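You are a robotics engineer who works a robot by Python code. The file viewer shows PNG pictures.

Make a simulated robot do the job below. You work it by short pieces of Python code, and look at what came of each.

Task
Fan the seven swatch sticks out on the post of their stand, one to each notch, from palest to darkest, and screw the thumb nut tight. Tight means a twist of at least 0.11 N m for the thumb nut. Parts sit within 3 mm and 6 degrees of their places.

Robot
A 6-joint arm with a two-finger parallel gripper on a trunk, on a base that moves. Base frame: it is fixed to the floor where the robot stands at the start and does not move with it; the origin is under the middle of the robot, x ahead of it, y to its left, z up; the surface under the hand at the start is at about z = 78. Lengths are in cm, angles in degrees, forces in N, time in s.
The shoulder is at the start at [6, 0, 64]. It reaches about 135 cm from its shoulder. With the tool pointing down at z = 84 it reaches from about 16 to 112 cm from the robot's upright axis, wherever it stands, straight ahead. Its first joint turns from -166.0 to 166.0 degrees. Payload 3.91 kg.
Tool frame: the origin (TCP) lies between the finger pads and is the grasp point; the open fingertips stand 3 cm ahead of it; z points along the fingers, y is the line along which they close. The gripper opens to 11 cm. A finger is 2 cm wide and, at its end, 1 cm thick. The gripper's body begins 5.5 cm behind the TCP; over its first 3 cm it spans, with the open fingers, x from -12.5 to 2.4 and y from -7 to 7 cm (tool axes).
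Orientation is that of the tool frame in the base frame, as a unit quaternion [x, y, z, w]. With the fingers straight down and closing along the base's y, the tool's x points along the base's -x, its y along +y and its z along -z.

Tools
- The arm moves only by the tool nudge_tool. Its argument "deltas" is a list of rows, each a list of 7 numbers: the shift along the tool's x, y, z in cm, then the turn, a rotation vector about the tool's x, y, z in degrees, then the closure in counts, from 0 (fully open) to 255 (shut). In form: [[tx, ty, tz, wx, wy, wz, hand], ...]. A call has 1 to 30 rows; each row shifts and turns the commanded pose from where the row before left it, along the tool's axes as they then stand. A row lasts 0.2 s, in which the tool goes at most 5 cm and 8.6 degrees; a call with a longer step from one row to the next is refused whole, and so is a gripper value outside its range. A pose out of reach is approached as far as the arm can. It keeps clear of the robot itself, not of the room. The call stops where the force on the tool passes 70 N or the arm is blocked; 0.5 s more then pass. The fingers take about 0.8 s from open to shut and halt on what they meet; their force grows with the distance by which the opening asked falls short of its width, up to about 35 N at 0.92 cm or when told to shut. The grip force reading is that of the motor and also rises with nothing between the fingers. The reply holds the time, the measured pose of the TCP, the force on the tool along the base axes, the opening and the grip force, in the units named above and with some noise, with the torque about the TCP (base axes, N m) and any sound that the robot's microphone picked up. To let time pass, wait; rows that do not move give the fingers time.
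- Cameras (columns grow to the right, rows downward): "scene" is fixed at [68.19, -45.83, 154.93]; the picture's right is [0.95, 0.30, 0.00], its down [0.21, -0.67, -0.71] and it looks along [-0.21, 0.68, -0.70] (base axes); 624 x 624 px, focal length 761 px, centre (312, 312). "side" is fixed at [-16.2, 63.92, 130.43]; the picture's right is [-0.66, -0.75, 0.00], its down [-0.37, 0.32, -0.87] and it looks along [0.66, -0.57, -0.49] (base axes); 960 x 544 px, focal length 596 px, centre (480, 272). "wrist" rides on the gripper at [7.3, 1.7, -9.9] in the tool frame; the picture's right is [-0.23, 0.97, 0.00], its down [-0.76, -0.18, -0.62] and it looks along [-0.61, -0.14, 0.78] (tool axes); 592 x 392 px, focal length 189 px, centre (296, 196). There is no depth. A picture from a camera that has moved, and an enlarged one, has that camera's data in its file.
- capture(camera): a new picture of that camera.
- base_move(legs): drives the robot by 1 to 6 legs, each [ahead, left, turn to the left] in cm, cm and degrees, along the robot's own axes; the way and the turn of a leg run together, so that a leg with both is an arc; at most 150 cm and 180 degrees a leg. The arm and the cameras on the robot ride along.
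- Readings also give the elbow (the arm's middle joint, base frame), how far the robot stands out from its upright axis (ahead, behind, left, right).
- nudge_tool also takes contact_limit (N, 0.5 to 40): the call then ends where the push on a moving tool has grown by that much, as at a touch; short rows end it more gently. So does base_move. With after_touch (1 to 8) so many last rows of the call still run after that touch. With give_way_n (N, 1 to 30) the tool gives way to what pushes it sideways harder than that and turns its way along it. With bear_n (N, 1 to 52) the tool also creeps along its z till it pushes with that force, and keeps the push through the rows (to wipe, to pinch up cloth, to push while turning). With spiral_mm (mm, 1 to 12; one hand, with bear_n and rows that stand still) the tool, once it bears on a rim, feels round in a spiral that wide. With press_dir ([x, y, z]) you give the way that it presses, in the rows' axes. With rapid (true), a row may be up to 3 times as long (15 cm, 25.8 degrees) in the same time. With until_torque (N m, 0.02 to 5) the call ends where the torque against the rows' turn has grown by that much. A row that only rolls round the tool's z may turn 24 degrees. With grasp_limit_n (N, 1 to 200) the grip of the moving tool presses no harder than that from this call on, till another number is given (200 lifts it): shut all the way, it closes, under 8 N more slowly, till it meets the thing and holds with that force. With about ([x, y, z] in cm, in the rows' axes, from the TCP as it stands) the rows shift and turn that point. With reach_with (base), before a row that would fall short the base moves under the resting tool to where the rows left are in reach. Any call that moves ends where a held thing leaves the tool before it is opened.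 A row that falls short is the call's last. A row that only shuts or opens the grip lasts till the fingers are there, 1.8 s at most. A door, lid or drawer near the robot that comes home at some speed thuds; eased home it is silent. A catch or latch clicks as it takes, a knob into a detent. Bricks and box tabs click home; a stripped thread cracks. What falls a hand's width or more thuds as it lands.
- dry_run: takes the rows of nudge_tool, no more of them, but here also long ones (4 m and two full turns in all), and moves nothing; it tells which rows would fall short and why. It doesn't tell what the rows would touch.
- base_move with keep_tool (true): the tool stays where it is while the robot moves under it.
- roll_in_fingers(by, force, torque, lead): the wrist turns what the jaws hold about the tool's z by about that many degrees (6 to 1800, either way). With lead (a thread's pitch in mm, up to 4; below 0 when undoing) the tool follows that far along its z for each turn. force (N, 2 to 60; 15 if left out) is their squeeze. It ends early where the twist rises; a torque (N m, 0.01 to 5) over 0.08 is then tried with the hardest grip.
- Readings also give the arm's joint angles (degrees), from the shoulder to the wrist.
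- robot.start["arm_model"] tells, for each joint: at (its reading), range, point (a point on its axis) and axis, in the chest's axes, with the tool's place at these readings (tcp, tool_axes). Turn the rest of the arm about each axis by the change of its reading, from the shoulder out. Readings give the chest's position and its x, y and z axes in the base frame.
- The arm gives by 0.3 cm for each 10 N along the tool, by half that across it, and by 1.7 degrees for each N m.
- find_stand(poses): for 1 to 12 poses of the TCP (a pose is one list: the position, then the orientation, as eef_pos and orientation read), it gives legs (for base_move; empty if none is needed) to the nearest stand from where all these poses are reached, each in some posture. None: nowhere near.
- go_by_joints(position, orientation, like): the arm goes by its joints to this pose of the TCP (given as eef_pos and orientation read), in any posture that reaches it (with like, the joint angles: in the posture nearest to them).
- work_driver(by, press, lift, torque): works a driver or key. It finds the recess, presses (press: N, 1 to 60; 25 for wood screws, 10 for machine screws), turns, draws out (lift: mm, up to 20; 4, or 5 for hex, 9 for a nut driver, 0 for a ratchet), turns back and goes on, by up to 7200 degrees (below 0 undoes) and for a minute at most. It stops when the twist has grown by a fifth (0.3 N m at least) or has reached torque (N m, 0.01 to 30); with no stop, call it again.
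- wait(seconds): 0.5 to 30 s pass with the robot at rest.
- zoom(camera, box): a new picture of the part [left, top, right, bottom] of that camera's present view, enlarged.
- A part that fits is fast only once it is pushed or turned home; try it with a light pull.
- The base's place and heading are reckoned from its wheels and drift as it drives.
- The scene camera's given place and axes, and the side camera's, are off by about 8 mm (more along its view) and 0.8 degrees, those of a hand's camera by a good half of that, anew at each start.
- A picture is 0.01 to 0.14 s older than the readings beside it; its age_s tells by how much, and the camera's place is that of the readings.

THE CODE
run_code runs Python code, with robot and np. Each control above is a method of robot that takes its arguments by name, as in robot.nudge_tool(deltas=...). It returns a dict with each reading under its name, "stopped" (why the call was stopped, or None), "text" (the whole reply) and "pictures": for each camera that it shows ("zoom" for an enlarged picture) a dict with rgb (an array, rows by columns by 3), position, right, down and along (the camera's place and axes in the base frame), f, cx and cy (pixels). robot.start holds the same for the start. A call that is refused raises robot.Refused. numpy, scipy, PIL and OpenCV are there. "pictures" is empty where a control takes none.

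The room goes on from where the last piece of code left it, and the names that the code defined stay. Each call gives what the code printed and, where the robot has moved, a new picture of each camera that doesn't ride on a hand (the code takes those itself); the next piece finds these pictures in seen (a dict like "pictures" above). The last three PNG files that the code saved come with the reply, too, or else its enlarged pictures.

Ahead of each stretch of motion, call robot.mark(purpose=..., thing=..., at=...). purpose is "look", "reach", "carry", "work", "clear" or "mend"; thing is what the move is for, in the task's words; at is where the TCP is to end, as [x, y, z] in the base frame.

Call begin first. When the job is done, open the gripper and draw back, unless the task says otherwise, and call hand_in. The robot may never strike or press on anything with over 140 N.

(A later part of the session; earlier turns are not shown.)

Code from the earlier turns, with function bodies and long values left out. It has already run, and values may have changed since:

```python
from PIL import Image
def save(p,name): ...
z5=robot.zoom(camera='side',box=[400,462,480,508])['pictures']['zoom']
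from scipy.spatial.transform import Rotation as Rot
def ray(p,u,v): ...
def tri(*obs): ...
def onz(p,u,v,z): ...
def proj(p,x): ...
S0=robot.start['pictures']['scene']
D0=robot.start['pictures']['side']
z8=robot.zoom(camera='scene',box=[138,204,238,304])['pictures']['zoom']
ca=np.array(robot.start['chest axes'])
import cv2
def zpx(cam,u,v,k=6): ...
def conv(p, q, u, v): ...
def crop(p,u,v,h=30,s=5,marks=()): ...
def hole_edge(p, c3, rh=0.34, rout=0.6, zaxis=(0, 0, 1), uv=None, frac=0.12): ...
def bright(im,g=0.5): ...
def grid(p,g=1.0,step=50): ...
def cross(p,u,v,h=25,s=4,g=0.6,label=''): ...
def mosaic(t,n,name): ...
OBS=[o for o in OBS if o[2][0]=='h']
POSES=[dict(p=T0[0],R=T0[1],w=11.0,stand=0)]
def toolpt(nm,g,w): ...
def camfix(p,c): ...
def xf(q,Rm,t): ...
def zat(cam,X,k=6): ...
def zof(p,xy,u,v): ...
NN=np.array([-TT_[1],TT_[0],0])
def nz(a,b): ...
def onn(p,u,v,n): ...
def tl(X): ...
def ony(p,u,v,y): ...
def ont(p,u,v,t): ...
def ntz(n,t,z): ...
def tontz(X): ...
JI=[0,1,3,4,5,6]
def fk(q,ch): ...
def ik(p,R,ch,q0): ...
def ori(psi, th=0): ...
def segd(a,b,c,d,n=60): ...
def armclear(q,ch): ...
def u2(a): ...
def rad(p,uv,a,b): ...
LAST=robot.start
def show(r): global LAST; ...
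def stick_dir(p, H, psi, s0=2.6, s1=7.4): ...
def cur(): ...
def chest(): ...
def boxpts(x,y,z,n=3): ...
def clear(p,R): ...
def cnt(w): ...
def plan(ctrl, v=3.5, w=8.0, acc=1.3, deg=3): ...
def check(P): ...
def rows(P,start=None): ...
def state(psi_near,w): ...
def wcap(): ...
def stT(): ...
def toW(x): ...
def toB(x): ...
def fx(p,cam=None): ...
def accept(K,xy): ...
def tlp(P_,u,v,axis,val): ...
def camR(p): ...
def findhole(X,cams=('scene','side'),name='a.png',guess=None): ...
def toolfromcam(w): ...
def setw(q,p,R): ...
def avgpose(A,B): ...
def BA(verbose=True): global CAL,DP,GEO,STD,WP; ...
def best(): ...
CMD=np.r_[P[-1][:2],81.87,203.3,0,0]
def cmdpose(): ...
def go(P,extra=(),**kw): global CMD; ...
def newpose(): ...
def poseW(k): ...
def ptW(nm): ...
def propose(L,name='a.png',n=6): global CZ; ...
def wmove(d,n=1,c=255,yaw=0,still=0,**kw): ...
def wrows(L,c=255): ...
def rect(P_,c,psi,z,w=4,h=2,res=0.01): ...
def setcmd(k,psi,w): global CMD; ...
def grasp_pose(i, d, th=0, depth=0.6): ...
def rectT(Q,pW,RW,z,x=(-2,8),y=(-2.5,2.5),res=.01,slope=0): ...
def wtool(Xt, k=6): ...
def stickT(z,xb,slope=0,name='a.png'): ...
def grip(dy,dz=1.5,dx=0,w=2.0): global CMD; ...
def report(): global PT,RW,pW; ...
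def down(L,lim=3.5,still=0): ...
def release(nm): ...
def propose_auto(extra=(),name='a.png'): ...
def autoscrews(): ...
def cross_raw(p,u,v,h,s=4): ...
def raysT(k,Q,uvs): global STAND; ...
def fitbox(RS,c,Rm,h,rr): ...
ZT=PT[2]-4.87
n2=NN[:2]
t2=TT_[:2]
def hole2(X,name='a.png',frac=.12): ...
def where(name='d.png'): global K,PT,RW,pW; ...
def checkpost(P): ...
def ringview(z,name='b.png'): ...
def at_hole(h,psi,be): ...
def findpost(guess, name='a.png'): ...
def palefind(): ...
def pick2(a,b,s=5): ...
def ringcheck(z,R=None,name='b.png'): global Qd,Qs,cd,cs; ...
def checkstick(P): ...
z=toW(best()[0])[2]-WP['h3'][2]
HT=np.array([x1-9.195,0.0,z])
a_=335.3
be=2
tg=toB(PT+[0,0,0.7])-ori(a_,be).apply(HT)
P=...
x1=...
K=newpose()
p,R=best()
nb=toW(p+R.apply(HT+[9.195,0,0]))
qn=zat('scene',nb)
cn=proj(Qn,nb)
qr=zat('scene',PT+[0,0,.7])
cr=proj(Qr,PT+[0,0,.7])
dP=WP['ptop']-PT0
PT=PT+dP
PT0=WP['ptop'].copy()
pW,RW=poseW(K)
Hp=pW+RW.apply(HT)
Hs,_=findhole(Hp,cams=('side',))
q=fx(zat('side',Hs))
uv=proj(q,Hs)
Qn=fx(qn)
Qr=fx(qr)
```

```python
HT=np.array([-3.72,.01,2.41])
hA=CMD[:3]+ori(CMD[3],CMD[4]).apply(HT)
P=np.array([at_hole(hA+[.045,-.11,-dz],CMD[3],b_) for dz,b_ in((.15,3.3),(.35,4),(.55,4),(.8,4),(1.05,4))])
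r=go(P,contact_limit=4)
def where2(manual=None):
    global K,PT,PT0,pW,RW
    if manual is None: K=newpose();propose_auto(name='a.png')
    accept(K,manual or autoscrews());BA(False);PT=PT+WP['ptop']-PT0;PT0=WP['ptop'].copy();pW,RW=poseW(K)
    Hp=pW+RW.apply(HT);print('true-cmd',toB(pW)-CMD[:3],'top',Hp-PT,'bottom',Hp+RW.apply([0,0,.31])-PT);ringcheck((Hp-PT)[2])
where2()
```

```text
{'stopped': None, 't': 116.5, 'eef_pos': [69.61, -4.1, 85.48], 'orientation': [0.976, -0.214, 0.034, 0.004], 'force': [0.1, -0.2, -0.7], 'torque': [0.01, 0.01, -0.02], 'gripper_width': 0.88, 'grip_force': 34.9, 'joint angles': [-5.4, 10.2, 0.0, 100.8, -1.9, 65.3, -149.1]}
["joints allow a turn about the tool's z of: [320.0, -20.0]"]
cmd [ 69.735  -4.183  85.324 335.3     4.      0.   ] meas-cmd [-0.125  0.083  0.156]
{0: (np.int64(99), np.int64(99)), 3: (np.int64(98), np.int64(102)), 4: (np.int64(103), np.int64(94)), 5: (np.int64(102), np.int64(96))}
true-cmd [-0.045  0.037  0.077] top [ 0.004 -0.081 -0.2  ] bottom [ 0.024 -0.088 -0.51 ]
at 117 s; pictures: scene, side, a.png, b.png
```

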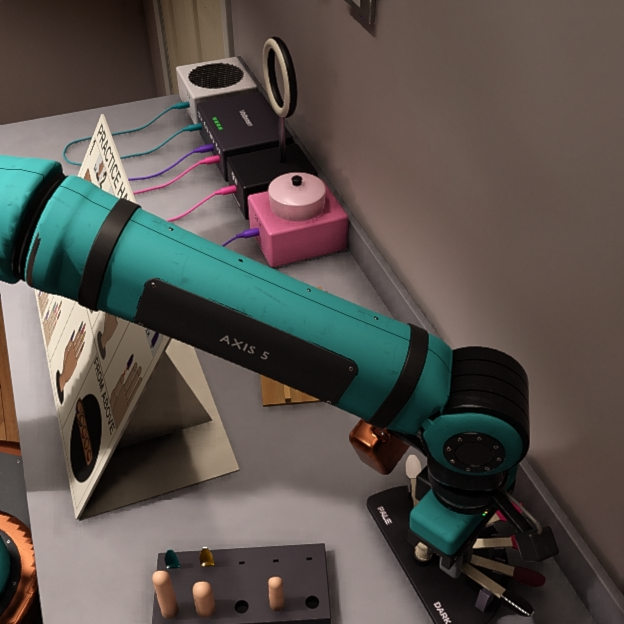

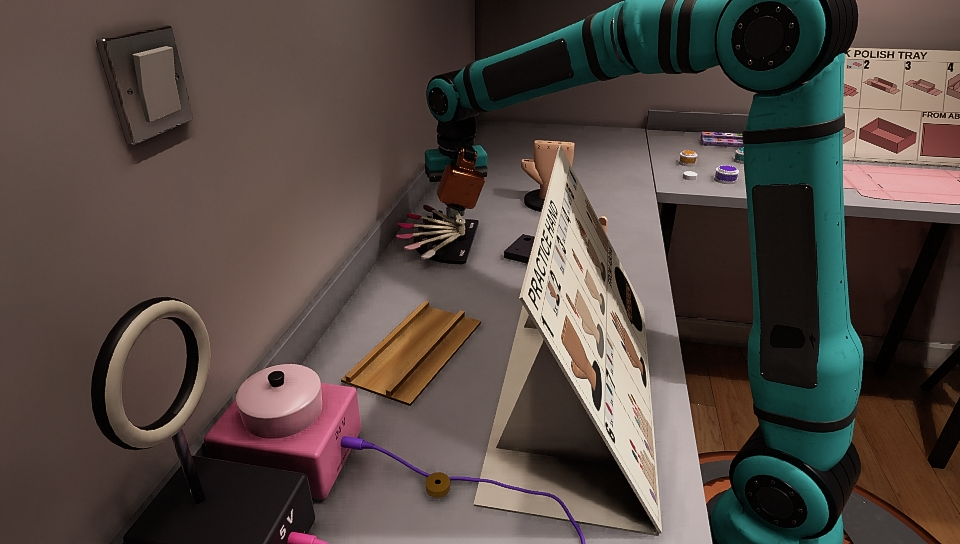

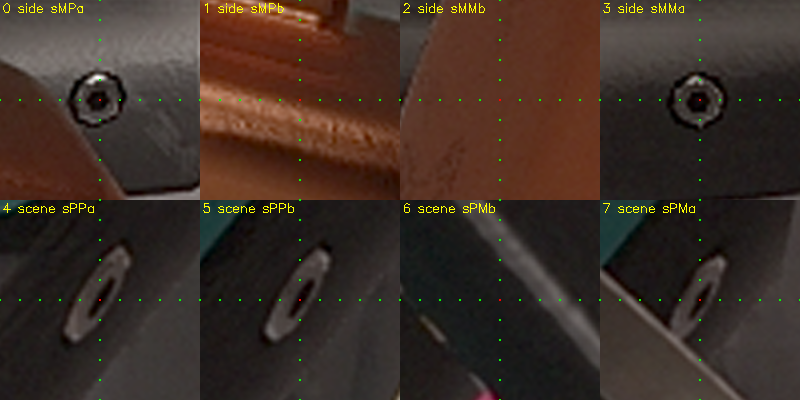

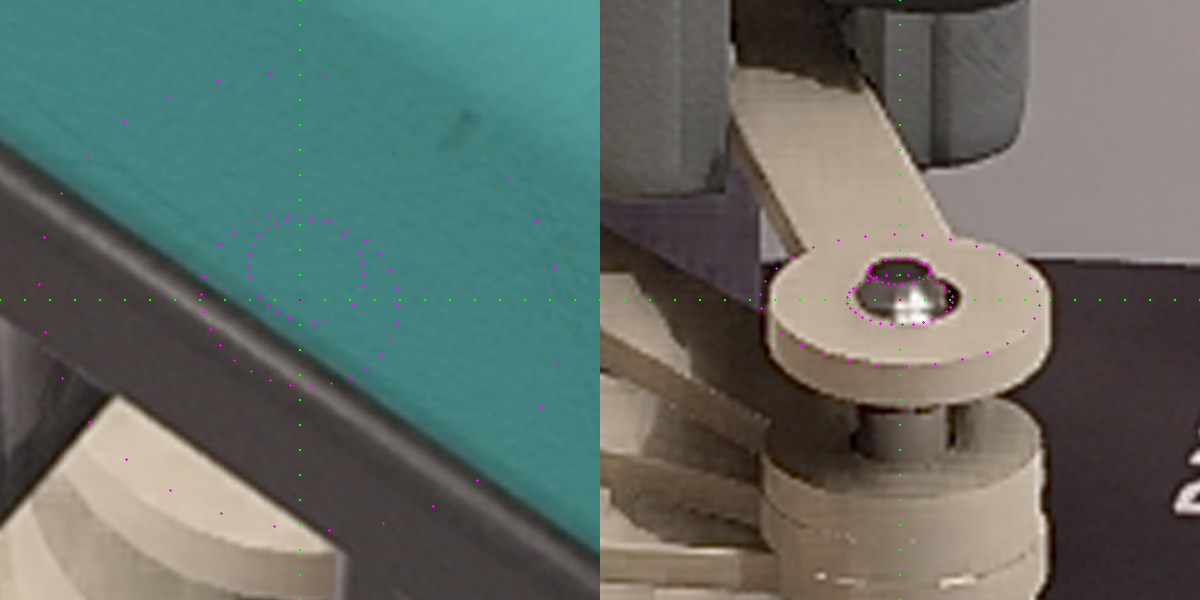

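```python
r=down([[-.025,.085,-.05],[0,0,-.15],[0,0,-.2],[0,0,-.17]],lim=5)
where2()
```

```text
{'stopped': None, 't': 117.7, 'eef_pos': [69.61, -3.97, 84.82], 'orientation': [0.976, -0.214, 0.034, 0.004], 'force': [0.1, -0.1, 1.9], 'torque': [0.04, -0.01, 0.03], 'gripper_width': 0.88, 'grip_force': 35.1, 'joint angles': [-5.5, 10.4, 0.0, 101.3, -1.9, 64.7, -149.0]}
["joints allow a turn about the tool's z of: [320.0, -20.0]"]
{0: (np.int64(103), np.int64(99)), 3: (np.int64(104), np.int64(103)), 4: (np.int64(99), np.int64(99)), 5: (np.int64(98), np.int64(101))}
true-cmd [-0.051  0.095  0.064] top [-0.029  0.061 -0.784] bottom [-0.009  0.054 -1.093]
at 118 s; pictures: scene, side, a.png, b.png
```

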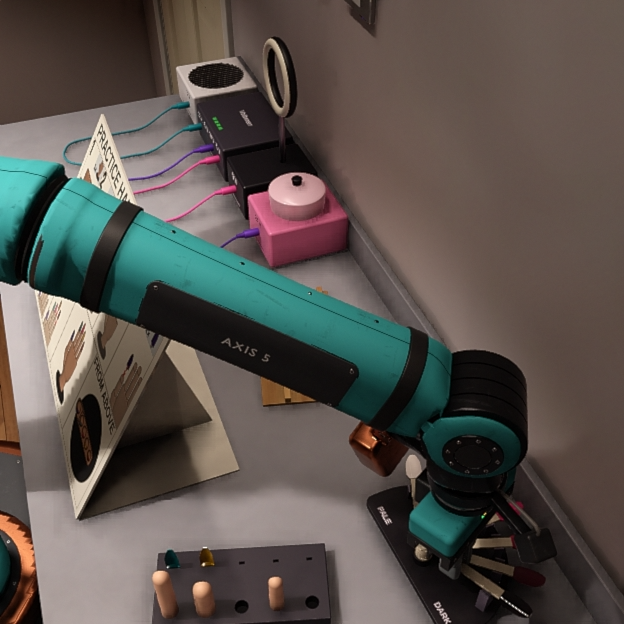

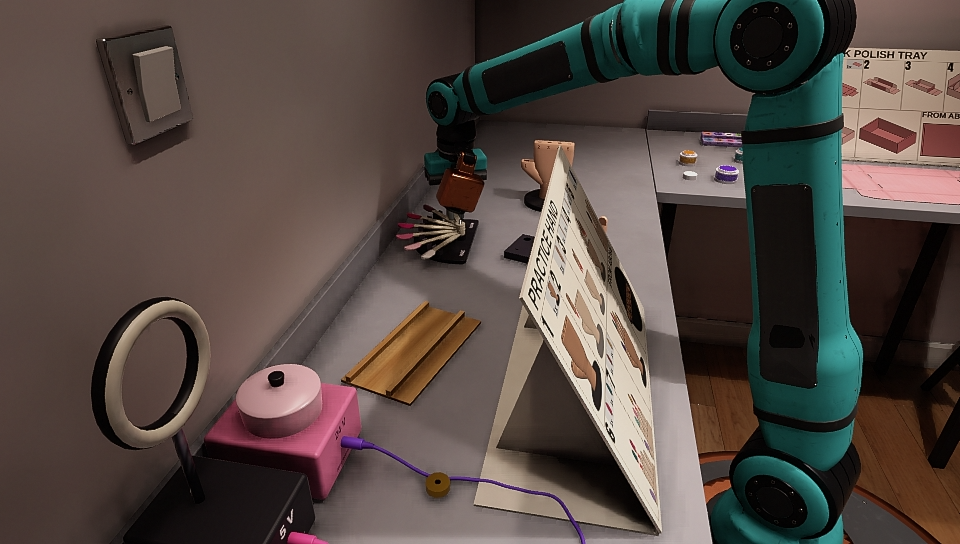

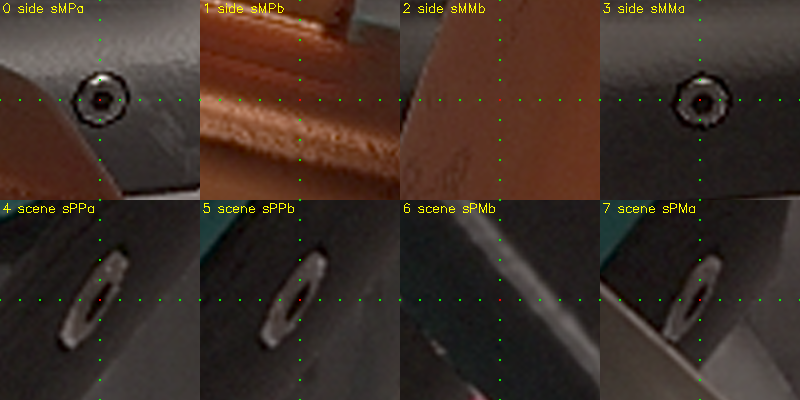

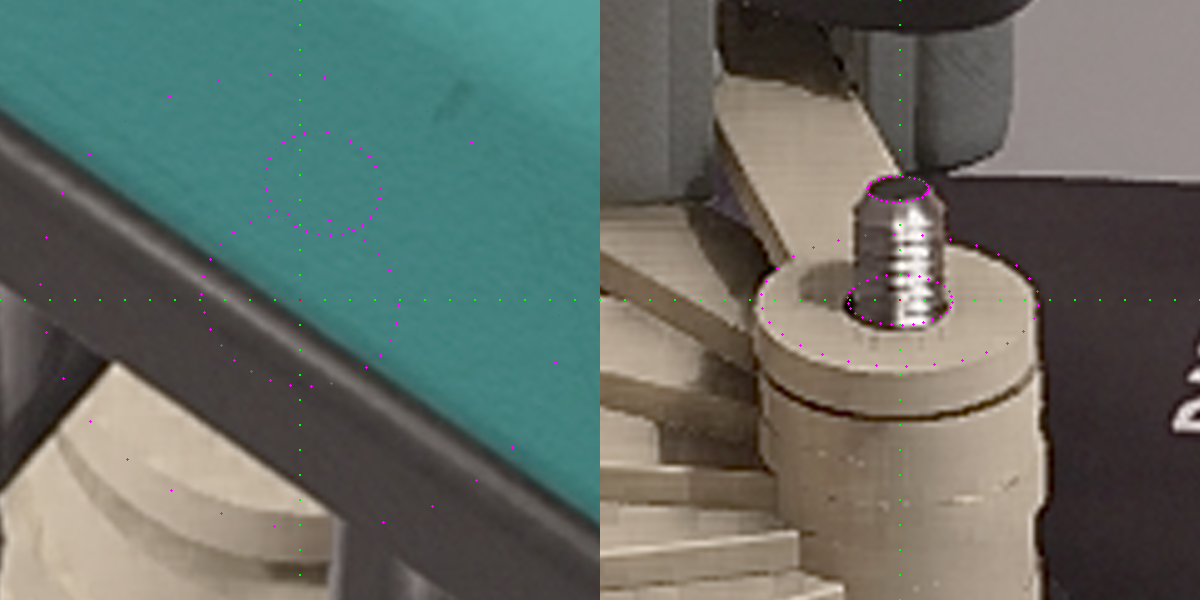

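```python
release('darkest (black) swatch stick')
t1=robot.zoom(camera='scene',box=[0,0,260,260])['pictures']['zoom'];t1['cam']='scene';Image.fromarray(grid(t1,.5)).save('a.png')
w=wcap();Image.fromarray(grid(w,.6)).save('c.png')
Sx,Dx=fx(S0),fx(D0);NUT=WP['nut'];print(tontz(NUT),ZT)
print('table end',[tontz(onz(Sx,*uv,ZT)) for uv in((0,125),(175,95))])
print('floor rays',[tontz(onz(Sx,*uv,0)) for uv in((0,120),(150,92),(0,10))])
Z5=fx(z5)
V=np.array([onz(Z5,*uv,NUT[2])-NUT for uv in((416,126),(491,122),(555,147),(597,197),(597,260),(562,316),(495,350),(415,353),(348,325),(311,272),(311,213),(348,160))])
print(np.hypot(V[:,0],V[:,1]),np.degrees(np.arctan2(V[:,1],V[:,0]))%30,zof(Z5,NUT+V[7],420,424),zof(Z5,NUT+V[6],497,419))
print('hole',np.linalg.norm(onz(Z5,490,236,NUT[2])-onz(Z5,418,236,NUT[2])))
Z8=fx(z8);print('cable',[tontz(onz(Z8,*uv,ZT+.18)-NUT)[:2] for uv in((200,419),(260,399),(315,379),(370,357),(420,333))])
print('cable',[tontz(onz(Z5,*uv,ZT+.18)-NUT)[:2] for uv in((900,212),(750,197),(610,196),(340,160),(200,90),(60,10))])
q=np.array(LAST['joint angles'])[JI];_,_,pts,_=fk(q,chest())
print([rad(Sx,uv,pts[4],pts[3])[:2] for uv in((430,322),(300,270),(180,218),(385,420),(280,378),(150,328))])
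print('2nd table',[tontz(onz(Dx,*uv,ZT)) for uv in((657,193),)], tontz(chest()[0]))
```

```text
{'stopped': None, 't': 118.3, 'eef_pos': [69.51, -3.89, 84.9], 'orientation': [0.976, -0.214, 0.033, 0.005], 'force': [-0.2, 0.3, 1.1], 'torque': [0.03, 0.03, 0.01], 'gripper_width': 1.97, 'grip_force': 0.1, 'joint angles': [-5.6, 10.4, 0.0, 101.3, -1.9, 64.7, -149.0]}
['mean force: [0.2, -0.42, 2.26]', "joints allow a turn about the tool's z of: [320.0, -20.0]"]
[ 39.788 -16.031  79.235] 78.08331773015992
table end [array([ 15.311, -69.805,  78.083]), array([ 50.408, -69.425,  78.083])]
floor rays [array([   6.002, -223.802,   -0.   ]), array([  67.252, -225.338,    0.   ]), array([  14.879, -338.144,    0.   ])]
[1.347 1.351 1.35  1.364 1.349 1.374 1.361 1.343 1.343 1.334 1.348 1.352] [7.699 7.834 8.81  8.243 7.343 7.892 8.496 7.796 7.726 7.148 7.977 8.739] (np.float64(78.307), array([-1.12 ,  0.061])) (np.float64(78.335), array([ 1.2  , -0.056]))
hole 0.6570382847525544
cable [array([-3.482,  1.958]), array([-1.91 ,  1.742]), array([-0.441,  1.479]), array([1.063, 1.138]), array([2.485, 0.671])]
cable [array([-3.769,  1.889]), array([-2.357,  1.792]), array([-1.069,  1.551]), array([1.524, 1.478]), array([3.057, 2.038]), array([4.662, 2.73 ])]
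[(np.float64(6.5), np.float64(5.25)), (np.float64(17.9), np.float64(4.85)), (np.float64(28.1), np.float64(4.78)), (np.float64(6.7), np.float64(3.54)), (np.float64(15.9), np.float64(3.71)), (np.float64(26.9), np.float64(4.05))]
2nd table [array([11.145, 77.173, 78.083])] [-5.622  8.4   63.92 ]
at 118 s; pictures: scene, side, b.png, a.png, c.png
```

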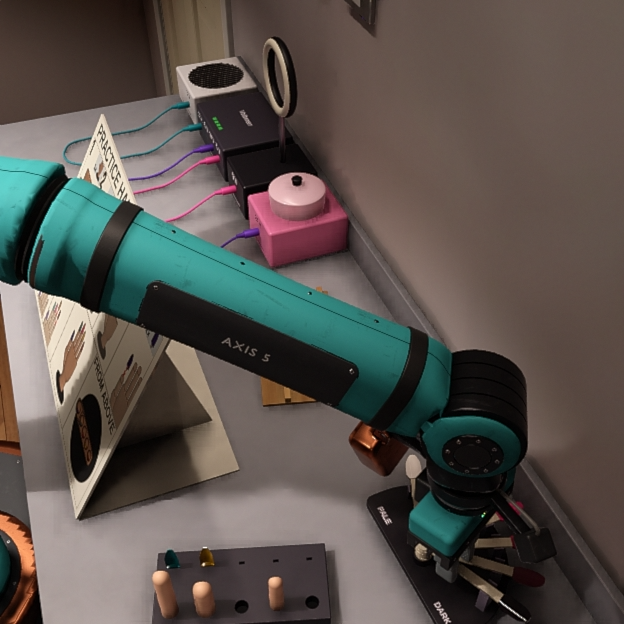

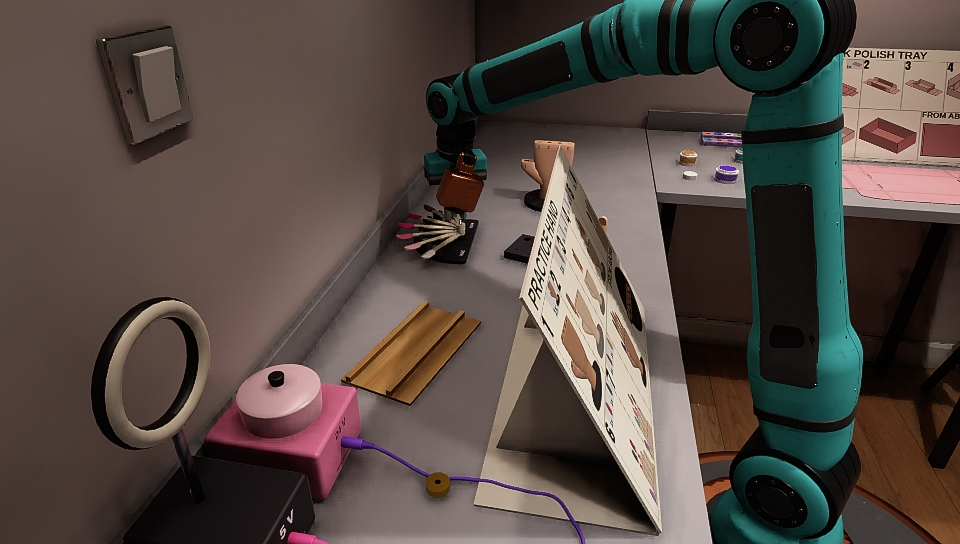

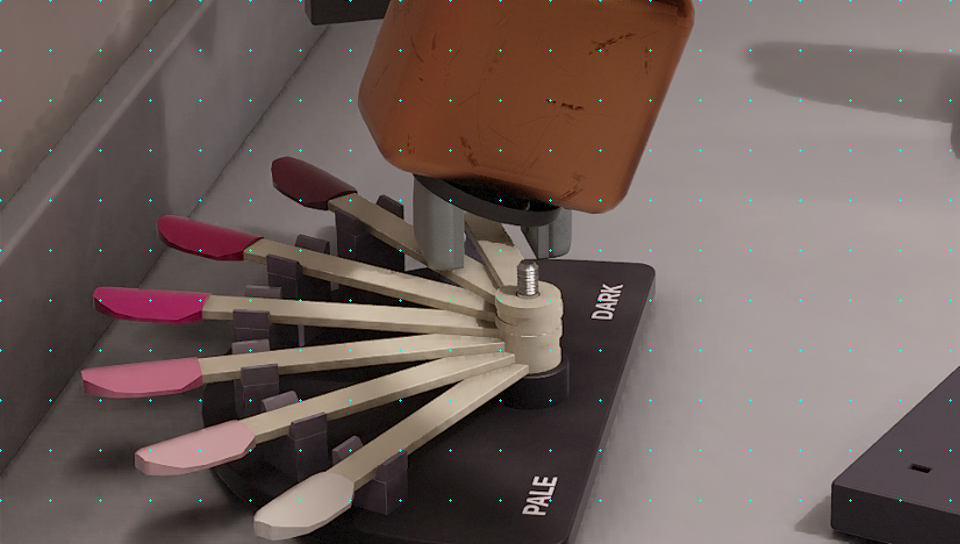

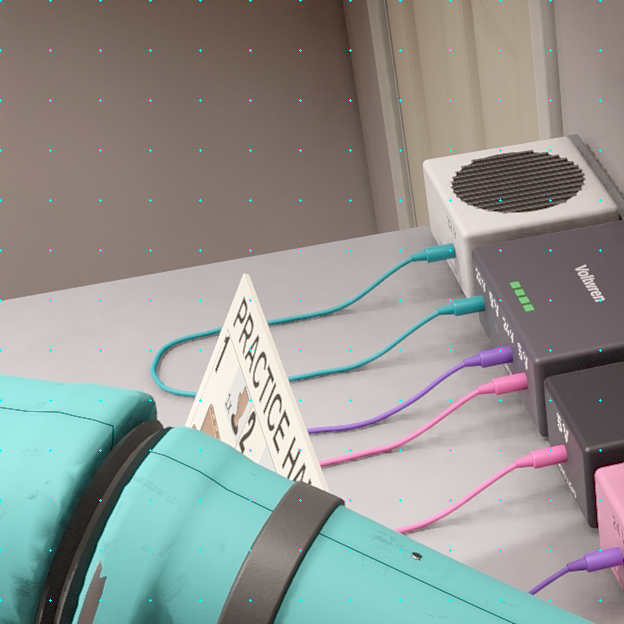

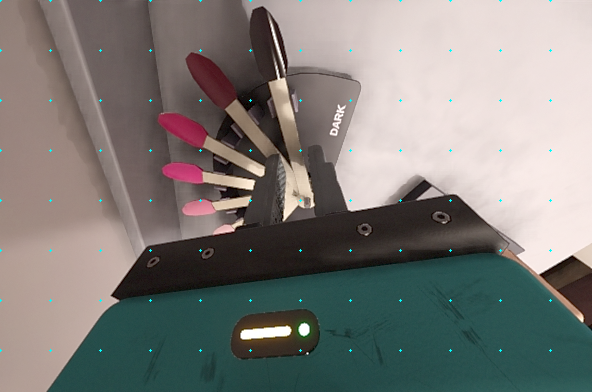

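```python
print('strut',[tontz(onz(Dx,*uv,ZT+.1)) for uv in((497,447),)],[tontz(onz(Sx,*uv,ZT+.1)) for uv in((212,420),)])
gN=np.r_[NUT[:2],ZT+3.3]
for sn,st in((-5.6,8.4),(-14.8,-70),(-14.8,-80),(-14.8,-86),(-12,-85),(-14.8,-92)):
    ch=(ntz(sn,st,63.92),ca.T);q=ik(gN,ori(323),ch,np.r_[10,25,80,0,70,-150]);print(sn,st,q.round(1),np.round(armclear(q,ch),1))
print({k:round(float(v),1) for k,v in clear(gN,ori(323)).items()})
up=toB(ntz(52.3,42,94))
P=plan([CMD,CMD+[0,0,4,0,0,0],np.r_[up,323,0,4.2]]);check(P);checkpost(P)
q=ik(up,ori(323),chest(),np.array(LAST['joint angles'])[JI])
for dn,dt in[(-9.1*s,-14*s) for s in(0,.5,1)]+[(-9.1,-t) for t in(25,35,45,58)]:
    d=ntz(dn,dt,0);o=clear(up+d,ori(323));print(dn,dt,np.round(armclear(q,(chest()[0]+d,chest()[1])),1),min(o,key=o.get),round(min(o.values()),1))
print(LAST['robot x, y, heading'])
```

```text
strut [array([34.524, -8.809, 78.183])] [array([34.554, 16.293, 78.183])]
-5.6 8.4 [-66.3  -3.4 121.3   0.   62.1 -76.7] [16.9  2.1]
-14.8 -70 [   6.6   19.8   92.3    0.    67.9 -149.6] [20.7  5. ]
-14.8 -80 [  11.4   26.7   81.7    0.    71.5 -154.4] [19.3  5.6]
-14.8 -86 [  13.9   31.4   74.2    0.    74.4 -156.9] [18.3  5.9]
-12 -85 [  15.    28.9   78.3    0.    72.8 -158. ] [16.7  6. ]
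-14.8 -92 [  16.2   36.7   65.3    0.    78.  -159.2] [17.   6.3]
{'wall': 19.7, 'skirt': 18.1, 'switch': 24.4, 'pink': 5.9, 'pot': 6.8, 'ring': 10.5, 'tray': 44.8, 'fingers': 44.6, 'hand': 64.0, 'table': 7.0, 'card': -0.6}
6 rows; clear {} J [  -8.    8.   95.   -2.   65. -149.] [  -6.   10.  101.   -0.   77. -135.]
post clear 2.46
-0.0 0 [14.2 16.3] wall 7.1
-4.55 -7.0 [18.7 14.1] card 10.9
-9.1 -14 [23.1 12.7] card 5.4
-9.1 -25 [23.1 12.3] card 4.8
-9.1 -35 [23.1 12.4] card 4.8
-9.1 -45 [23.1 12.4] card 4.8
-9.1 -58 [23.1 12.4] card 4.8
[-5.48, -9.95, 0.2]
at 118 s; pictures: none, as the robot has not moved
```

```python
robot.mark(purpose='reach',thing='thumb nut',at=list(gN))
r=go(P)
def leg(dn,dt):
    d=Rot.from_euler('z',-LAST['robot x, y, heading'][2],degrees=True).apply(ntz(dn,dt,0));return [float(d[0]),float(d[1]),0]
a=zat('scene',PT+[4,2,-2],3.2);Image.fromarray(grid(a,.6)).save('c.png')
r=show(robot.base_move(legs=[leg(-9.1,-14),leg(0,-44)]));print(r['robot x, y, heading'],tontz(cur()[0]),tontz(chest()[0]))
a=zat('scene',PT+[4,2,-2],3.2);Image.fromarray(grid(a,.6)).save('c.png')
STAND=2;K=newpose();w=wcap();Image.fromarray(grid(w,.6)).save('b.png')
```

```text
{'stopped': None, 't': 120.2, 'eef_pos': [67.03, -0.62, 93.99], 'orientation': [0.948, -0.32, 0.0, -0.002], 'force': [-0.5, -0.8, -0.2], 'torque': [-0.01, 0.01, -0.03], 'gripper_width': 4.27, 'grip_force': 0.0, 'joint angles': [-8.1, 7.5, 0.0, 95.0, 0.2, 77.2, -134.8]}
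["joints allow a turn about the tool's z of: [300.0, -30.0]"]
cmd [ 67.068  -0.65   94.    323.      0.      4.2  ] meas-cmd [-0.038  0.03  -0.01 ]
{'stopped': None, 't': 124.0, 'eef_pos': [24.14, 39.27, 93.96], 'orientation': [0.949, -0.315, -0.001, -0.002], 'force': [-0.4, -0.2, -1.1], 'torque': [-0.02, 0.01, 0.0], 'gripper_width': 4.27, 'grip_force': 0.1, 'joint angles': [-8.1, 7.5, 0.0, 95.0, 0.2, 77.1, -134.8]}
[-48.28, 29.12, 0.6] [ 43.214 -16.044  93.96 ] [-15.202 -48.816  63.91 ]
at 124 s; pictures: scene, side, c.png, b.png
```

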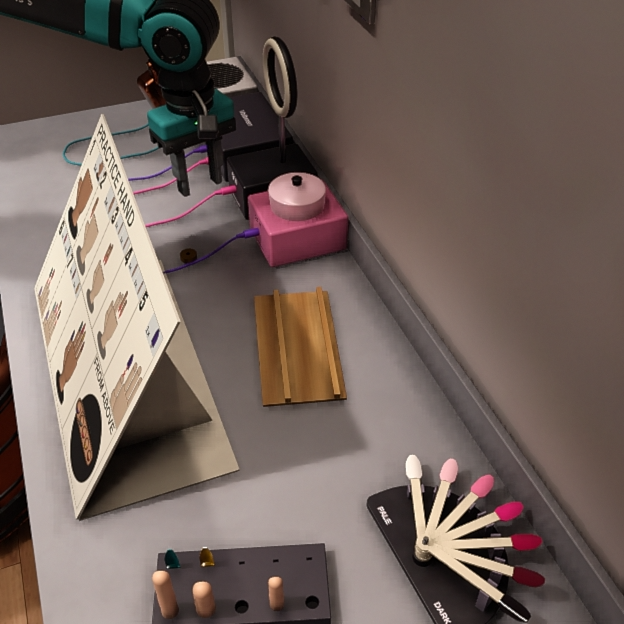

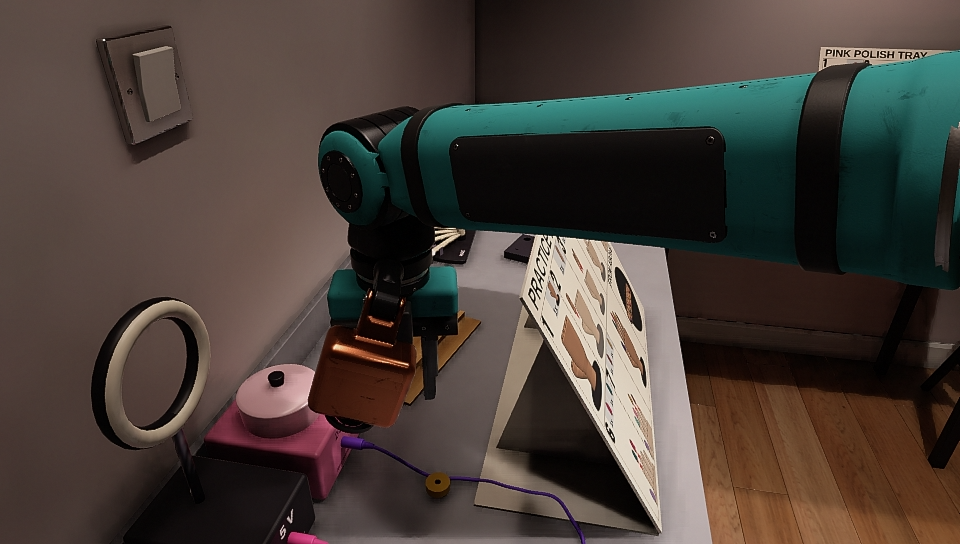

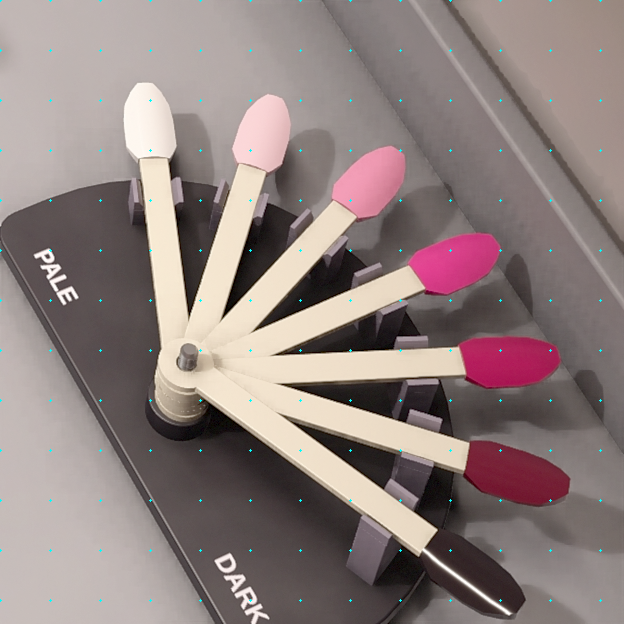

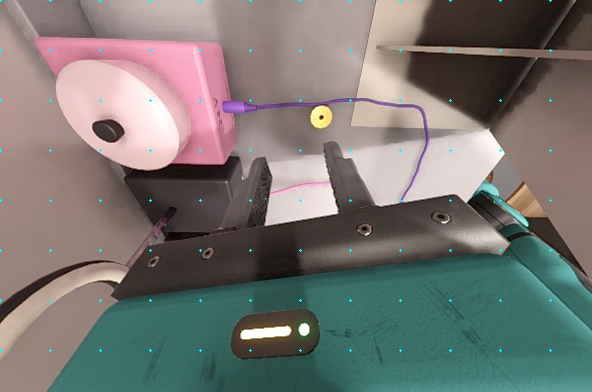

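```python
print(tontz(onz(fx(w),321,117.5,NUT[2])-NUT));POSES.pop()
r=show(robot.base_move(legs=[leg(0.3,-37)],keep_tool=True));print(r['robot x, y, heading'],tontz(cur()[0]),tontz(chest()[0]))
K=newpose();w=wcap();Image.fromarray(grid(w,.6)).save('b.png')
p,R=cur();s1=zat('scene',toW(p+[0,0,5]),5);s2=zat('side',toW(p+[0,0,5]),4)
Image.fromarray(grid(s1,.6)).save('a.png');Image.fromarray(grid(s2,.6)).save('c.png')
print([proj(fx(s1),ptW('sP'+n)) for n in('Pa','Pb','Mb','Ma')],[proj(fx(s2),ptW('sM'+n)) for n in('Pa','Pb','Mb','Ma')],proj(fx(w),NUT))
```

```text
[0.075 0.116 0.   ]
{'stopped': None, 't': 131.8, 'eef_pos': [24.25, 39.16, 93.91], 'orientation': [0.95, -0.313, -0.001, -0.002], 'force': [0.5, 0.4, 0.0], 'torque': [-0.01, -0.01, -0.02], 'gripper_width': 4.27, 'grip_force': 0.1, 'joint angles': [12.9, 32.3, 0.0, 59.0, 0.4, 88.4, -155.7]}
[-70.84, 58.05, 0.7] [ 43.233 -15.89   93.91 ] [-14.876 -85.591  63.91 ]
[array([199.772, 358.666]), array([267.339, 334.121]), array([427.079, 276.092]), array([490.809, 252.941])] [array([680.26 , 272.625]), array([586.702, 276.321]), array([356.857, 285.403]), array([261.592, 289.167])] [322.321 118.86 ]
at 132 s; pictures: scene, side, b.png, a.png, c.png
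```

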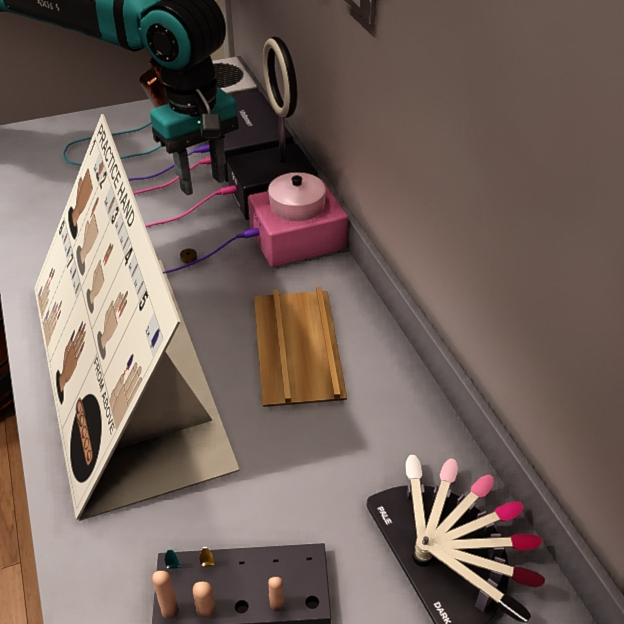

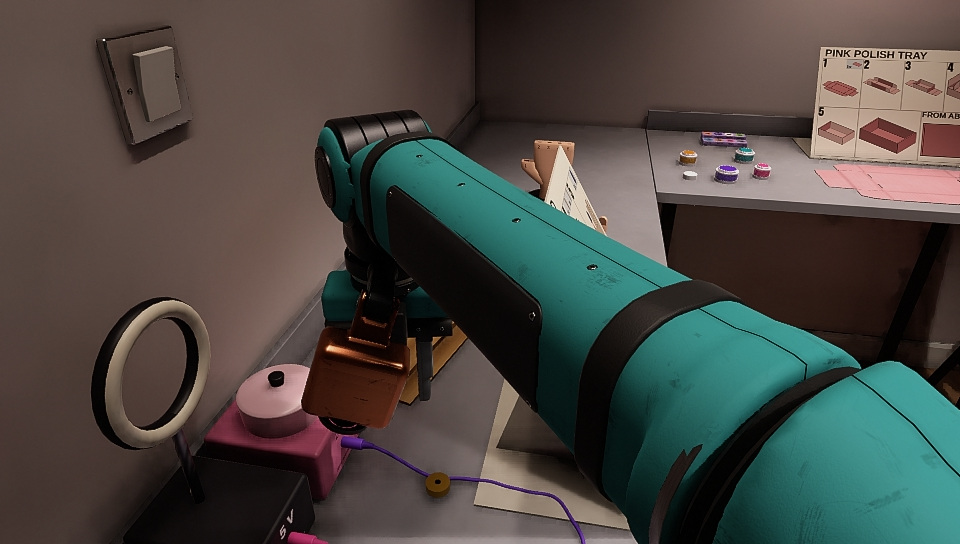

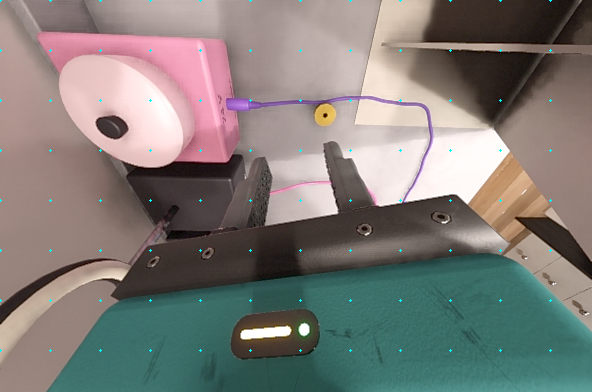

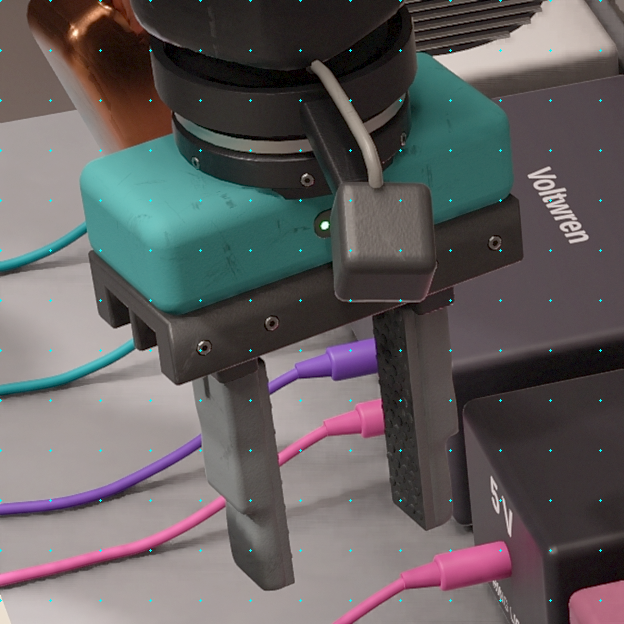

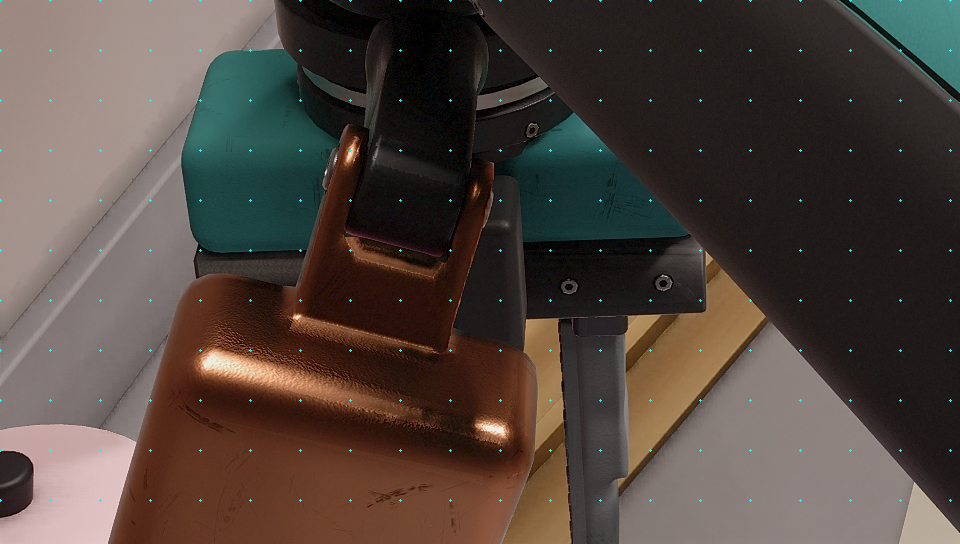

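```python
for cam,q,nm,uv in(('scene',s1,'sPPa',(204.5,348)),('scene',s1,'sPPb',(272,324)),('scene',s1,'sPMa',(495,243)),('side',s2,'sMPa',(663.5,284)),('side',s2,'sMPb',(570,287))): OBS.append((cam,q,nm,np.array(uv,float),K))
setw(w,POSES[K]['p'],POSES[K]['R']);OBS.append(('wrist',w,'nut',np.array([325.3,115.5]),K))
def reBA():
    global PT,PT0,NUT
    BA(False);PT=PT+WP['ptop']-PT0;PT0=WP['ptop'].copy();NUT=WP['nut'];print(STD[-1],DP[-1],PT,NUT)
reBA();setcmd(K,323,4.2);OFF=toW(CMD[:3])-CMD[:3];print(OFF,proj(fx(w),NUT))
psiN=323-STD[-1][2];gN=toB(np.r_[NUT[:2],ZT+3.3])
P=plan([CMD,np.r_[gN+[0,0,7]+NN*.4,psiN,0,4.0],np.r_[gN+[0,0,2],psiN,0,4.0]],v=2.2,acc=.9);check(P)
R0=Rot.from_matrix(stT()[0].T)*poseW(K)[1]
rw=rows(P,(CMD[:3],R0));print(np.array(rw))
```

```text
[-0.164  0.427 -0.16 ] [-0.001  0.002  0.004  0.026 -0.056 -0.003] [66.453 -2.775 82.949] [21.436 37.131 79.246]
CMD [ 24.216  39.175  93.922 323.485  -0.168   4.2  ]
[-0.054  0.359  0.   ] [325.109 115.459]
8 rows; clear {'pink': 7.0, 'pot': 6.6, 'card': -0.3, 'forearm': 1.5} J [  13.   31.   60.   -0.   76. -157.] [  15.   32.   73.    0.   88. -156.]
[[ -0.053   0.269   0.473  -0.277   0.014   0.027 158.   ]
 [ -0.123   0.619   1.17    0.      0.032   0.063 159.   ]
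 [ -0.161   0.807   1.725   0.      0.041   0.08  160.   ]
 [ -0.14    0.693   1.775   0.      0.034   0.066 161.   ]
 [ -0.115   0.559   1.823   0.      0.026   0.05  162.   ]
 [ -0.087   0.403   1.866   0.      0.016   0.031 162.   ]
 [ -0.039   0.168   1.239   0.      0.004   0.009 162.   ]
 [ -0.011   0.042   0.467   0.      0.      0.001 162.   ]]
at 132 s; pictures: none, as the robot has not moved
```

```python
robot.mark(purpose='reach',thing='thumb nut',at=list(gN))
r=show(robot.nudge_tool(deltas=rw));CMD=P[-1].copy();print(best()[0]-CMD[:3])
def nutT(z,name='a.png'):
    Q=wtool([0,0,z],5);im=rectT(Q,np.zeros(3),Rot.identity(),z,x=(-2.5,2.5),y=(-2.5,2.5))
    for k in range(0,500,50): im[250-1:250+1,max(0,k-1):k+1]=(0,255,0);im[max(0,k-1):k+1,249:251]=(0,255,0)
    c,rr,E=hole_edge(Q,[0,0,z],rh=.33,rout=.8,frac=.2);X=onz(Q,*c,z);cv2.circle(im,(int(X[0]*100+250),int(X[1]*100+250)),int(rr*100),(255,0,255),1);Image.fromarray(im).save(name);print('nut in tool',X,rr);return X
z=toW(best()[0])[2]-NUT[2];X=nutT(z)
s1=zat('scene',WP['cardF']+NN*3,4);Image.fromarray(grid(s1,.6)).save('b.png')
```

```text
{'stopped': None, 't': 134.3, 'eef_pos': [21.58, 37.01, 83.26], 'orientation': [0.949, -0.317, 0.0, -0.002], 'force': [0.6, 0.2, -0.2], 'torque': [0.01, 0.03, 0.02], 'gripper_width': 3.96, 'grip_force': 0.0, 'joint angles': [14.7, 30.4, 0.0, 73.1, 0.2, 76.0, -157.1]}
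["joints allow a turn about the tool's z of: [330.0, -10.0]"]
[ 0.043  0.196 -0.088]
Traceback (most recent call last):
  File "code88", line 8, in <module>
    z=toW(best()[0])[2]-NUT[2];X=nutT(z)
                                 ~~~~^^^
  File "code88", line 7, in nutT
    c,rr,E=hole_edge(Q,[0,0,z],rh=.33,rout=.8,frac=.2);X=onz(Q,*c,z);cv2.circle(im,(int(X[0]*100+250),int(X[1]*100+250)),int(rr*100),(255,0,255),1);Image.fromarray(im).save(name);print('nut in tool',X,rr);return X
           ~~~~~~~~~^^^^^^^^^^^^^^^^^^^^^^^^^^^^^^^^^^
  File "code6", line 34, in hole_edge
    s=least_squares(lambda x:np.linalg.norm(P[:,:2]-x[:2],axis=1)-x[2],[c[0],c[1],rh],loss='soft_l1',f_scale=0.01)
  File "code6", line 34, in <lambda>
    s=least_squares(lambda x:np.linalg.norm(P[:,:2]-x[:2],axis=1)-x[2],[c[0],c[1],rh],loss='soft_l1',f_scale=0.01)
                                            ~^^^^^^
IndexError: too many indices for array: array is 1-dimensional, but 2 were indexed
at 134 s; pictures: scene, side, 537_zoom.png
```

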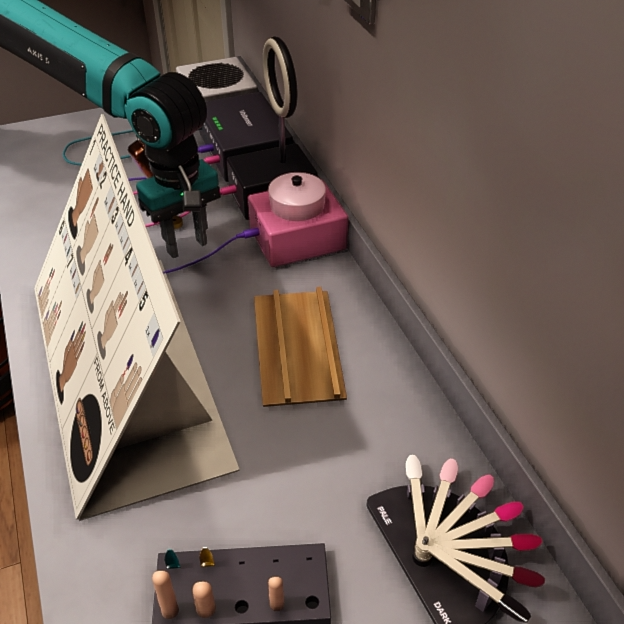

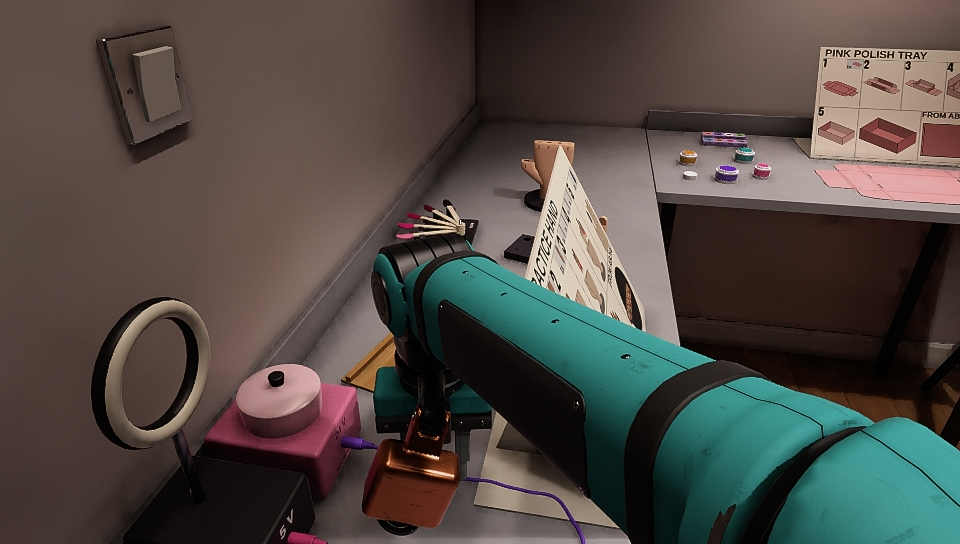

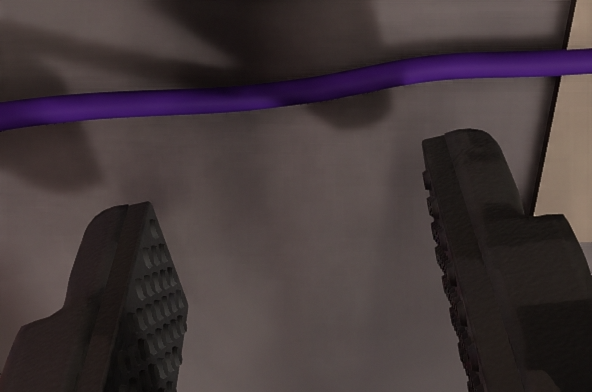

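```python
print(LAST['text'])
w=wcap();big=cv2.resize(bright(w['rgb'],.7),None,fx=2,fy=2,interpolation=cv2.INTER_CUBIC);Image.fromarray(big).save('a.png')
s1=zat('scene',NUT,3);Image.fromarray(grid(s1,.6)).save('b.png')
s2=zat('side',NUT,3);Image.fromarray(grid(s2,.6)).save('c.png')
```

```text
t: 134.3
eef_pos: [21.58, 37.01, 83.26]
orientation: [0.949, -0.317, 0.0, -0.002]
force: [0.6, 0.2, -0.2]
torque: [0.01, 0.03, 0.02]
gripper_width: 3.96
grip_force: 0.0
joint angles: [14.7, 30.4, 0.0, 73.1, 0.2, 76.0, -157.1]
elbow: [-31.75, 50.23, 112.88]
joints allow a turn about the tool's z of: [330.0, -10.0]
robot x, y, heading: [-70.83, 58.04, 0.7]
stands out: [99.1, 30.4, 30.5, 30.9]
chest position: [-64.46, 58.2, 63.91]
chest axes: [[0.9999, 0.0123, -0.0053], [-0.0123, 0.9999, 0.0012], [0.0053, -0.0011, 1.0]]
at 134 s; pictures: a.png, b.png, c.png
```

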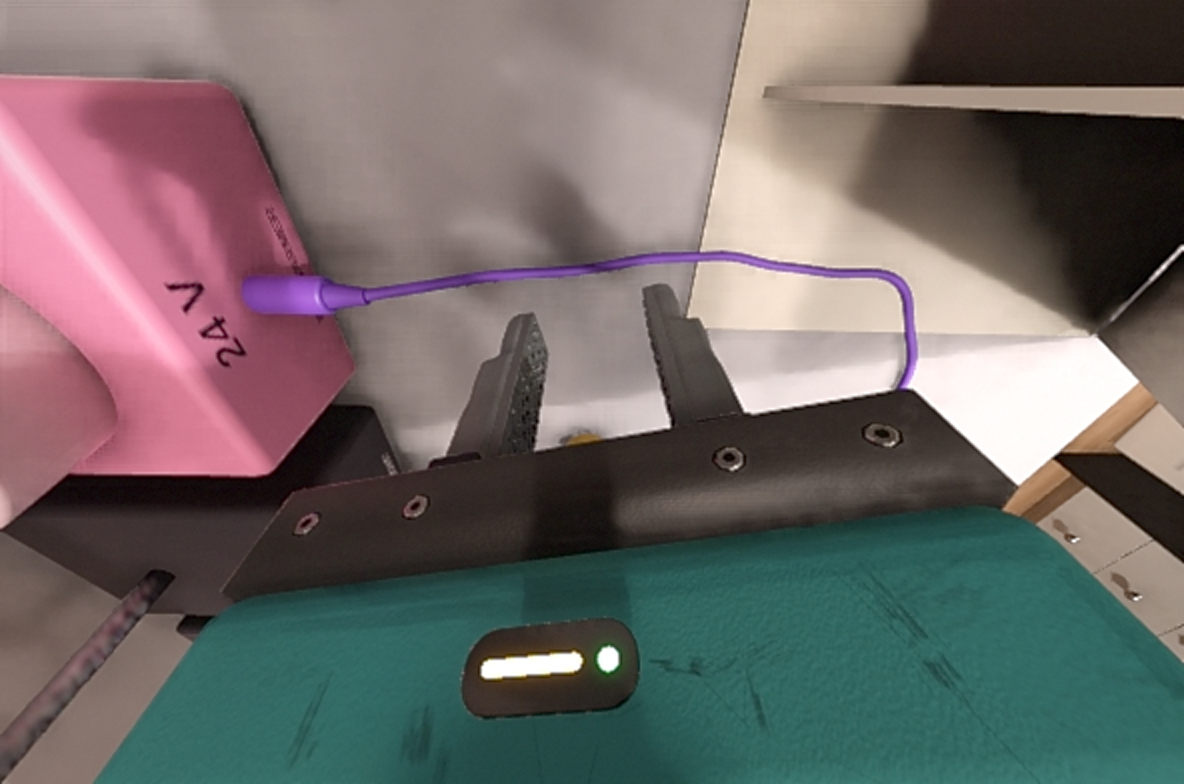

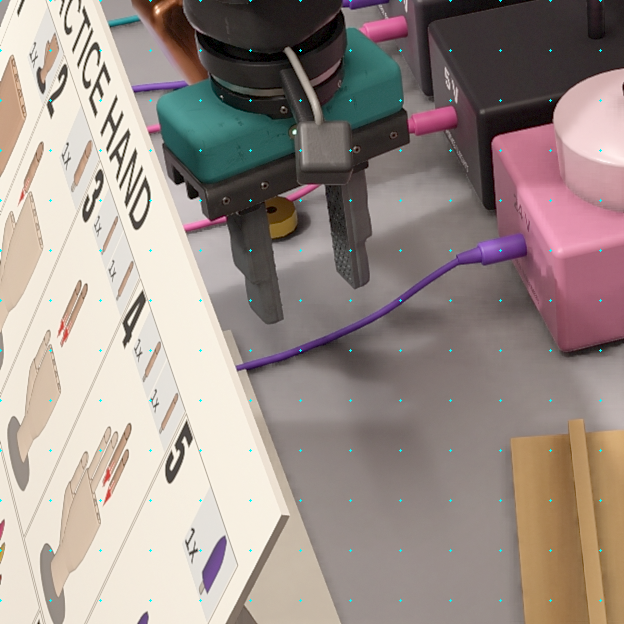

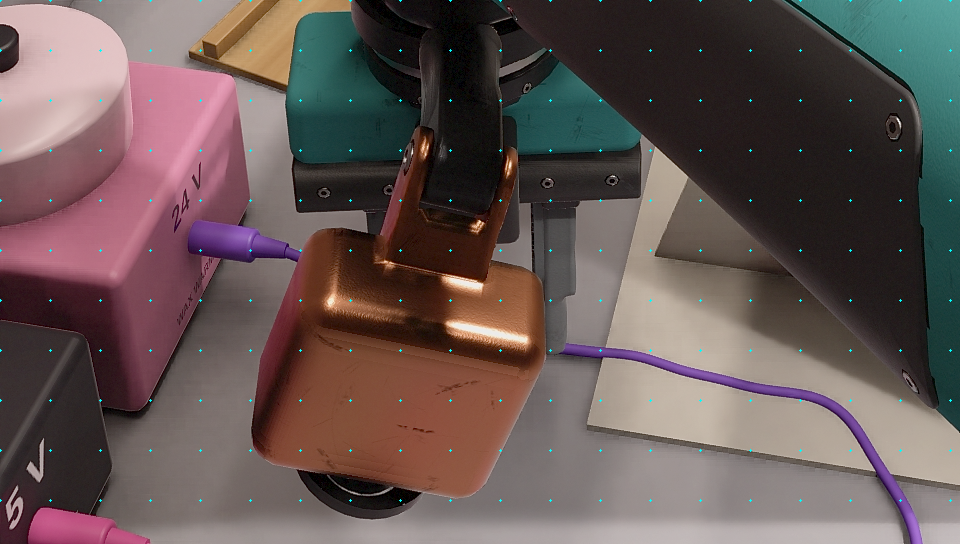

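```python
N2=onz(fx(s1),273,209,NUT[2]);print(N2,tontz(N2),tontz(N2-NUT))
s3=zat('scene',N2,12);Image.fromarray(grid(s3,.6)).save('a.png')
im=rect(fx(s3),N2,0,NUT[2],w=6,h=6);Image.fromarray(bright(im,.6)).save('b.png')
w3=zpx('wrist',291,218,8);Image.fromarray(grid(w3,.7)).save('c.png')
```

```text
[15.765 44.645 79.246] [ 39.932 -25.439  79.246] [ 0.166 -9.413  0.   ]
at 134 s; pictures: a.png, b.png, c.png
```

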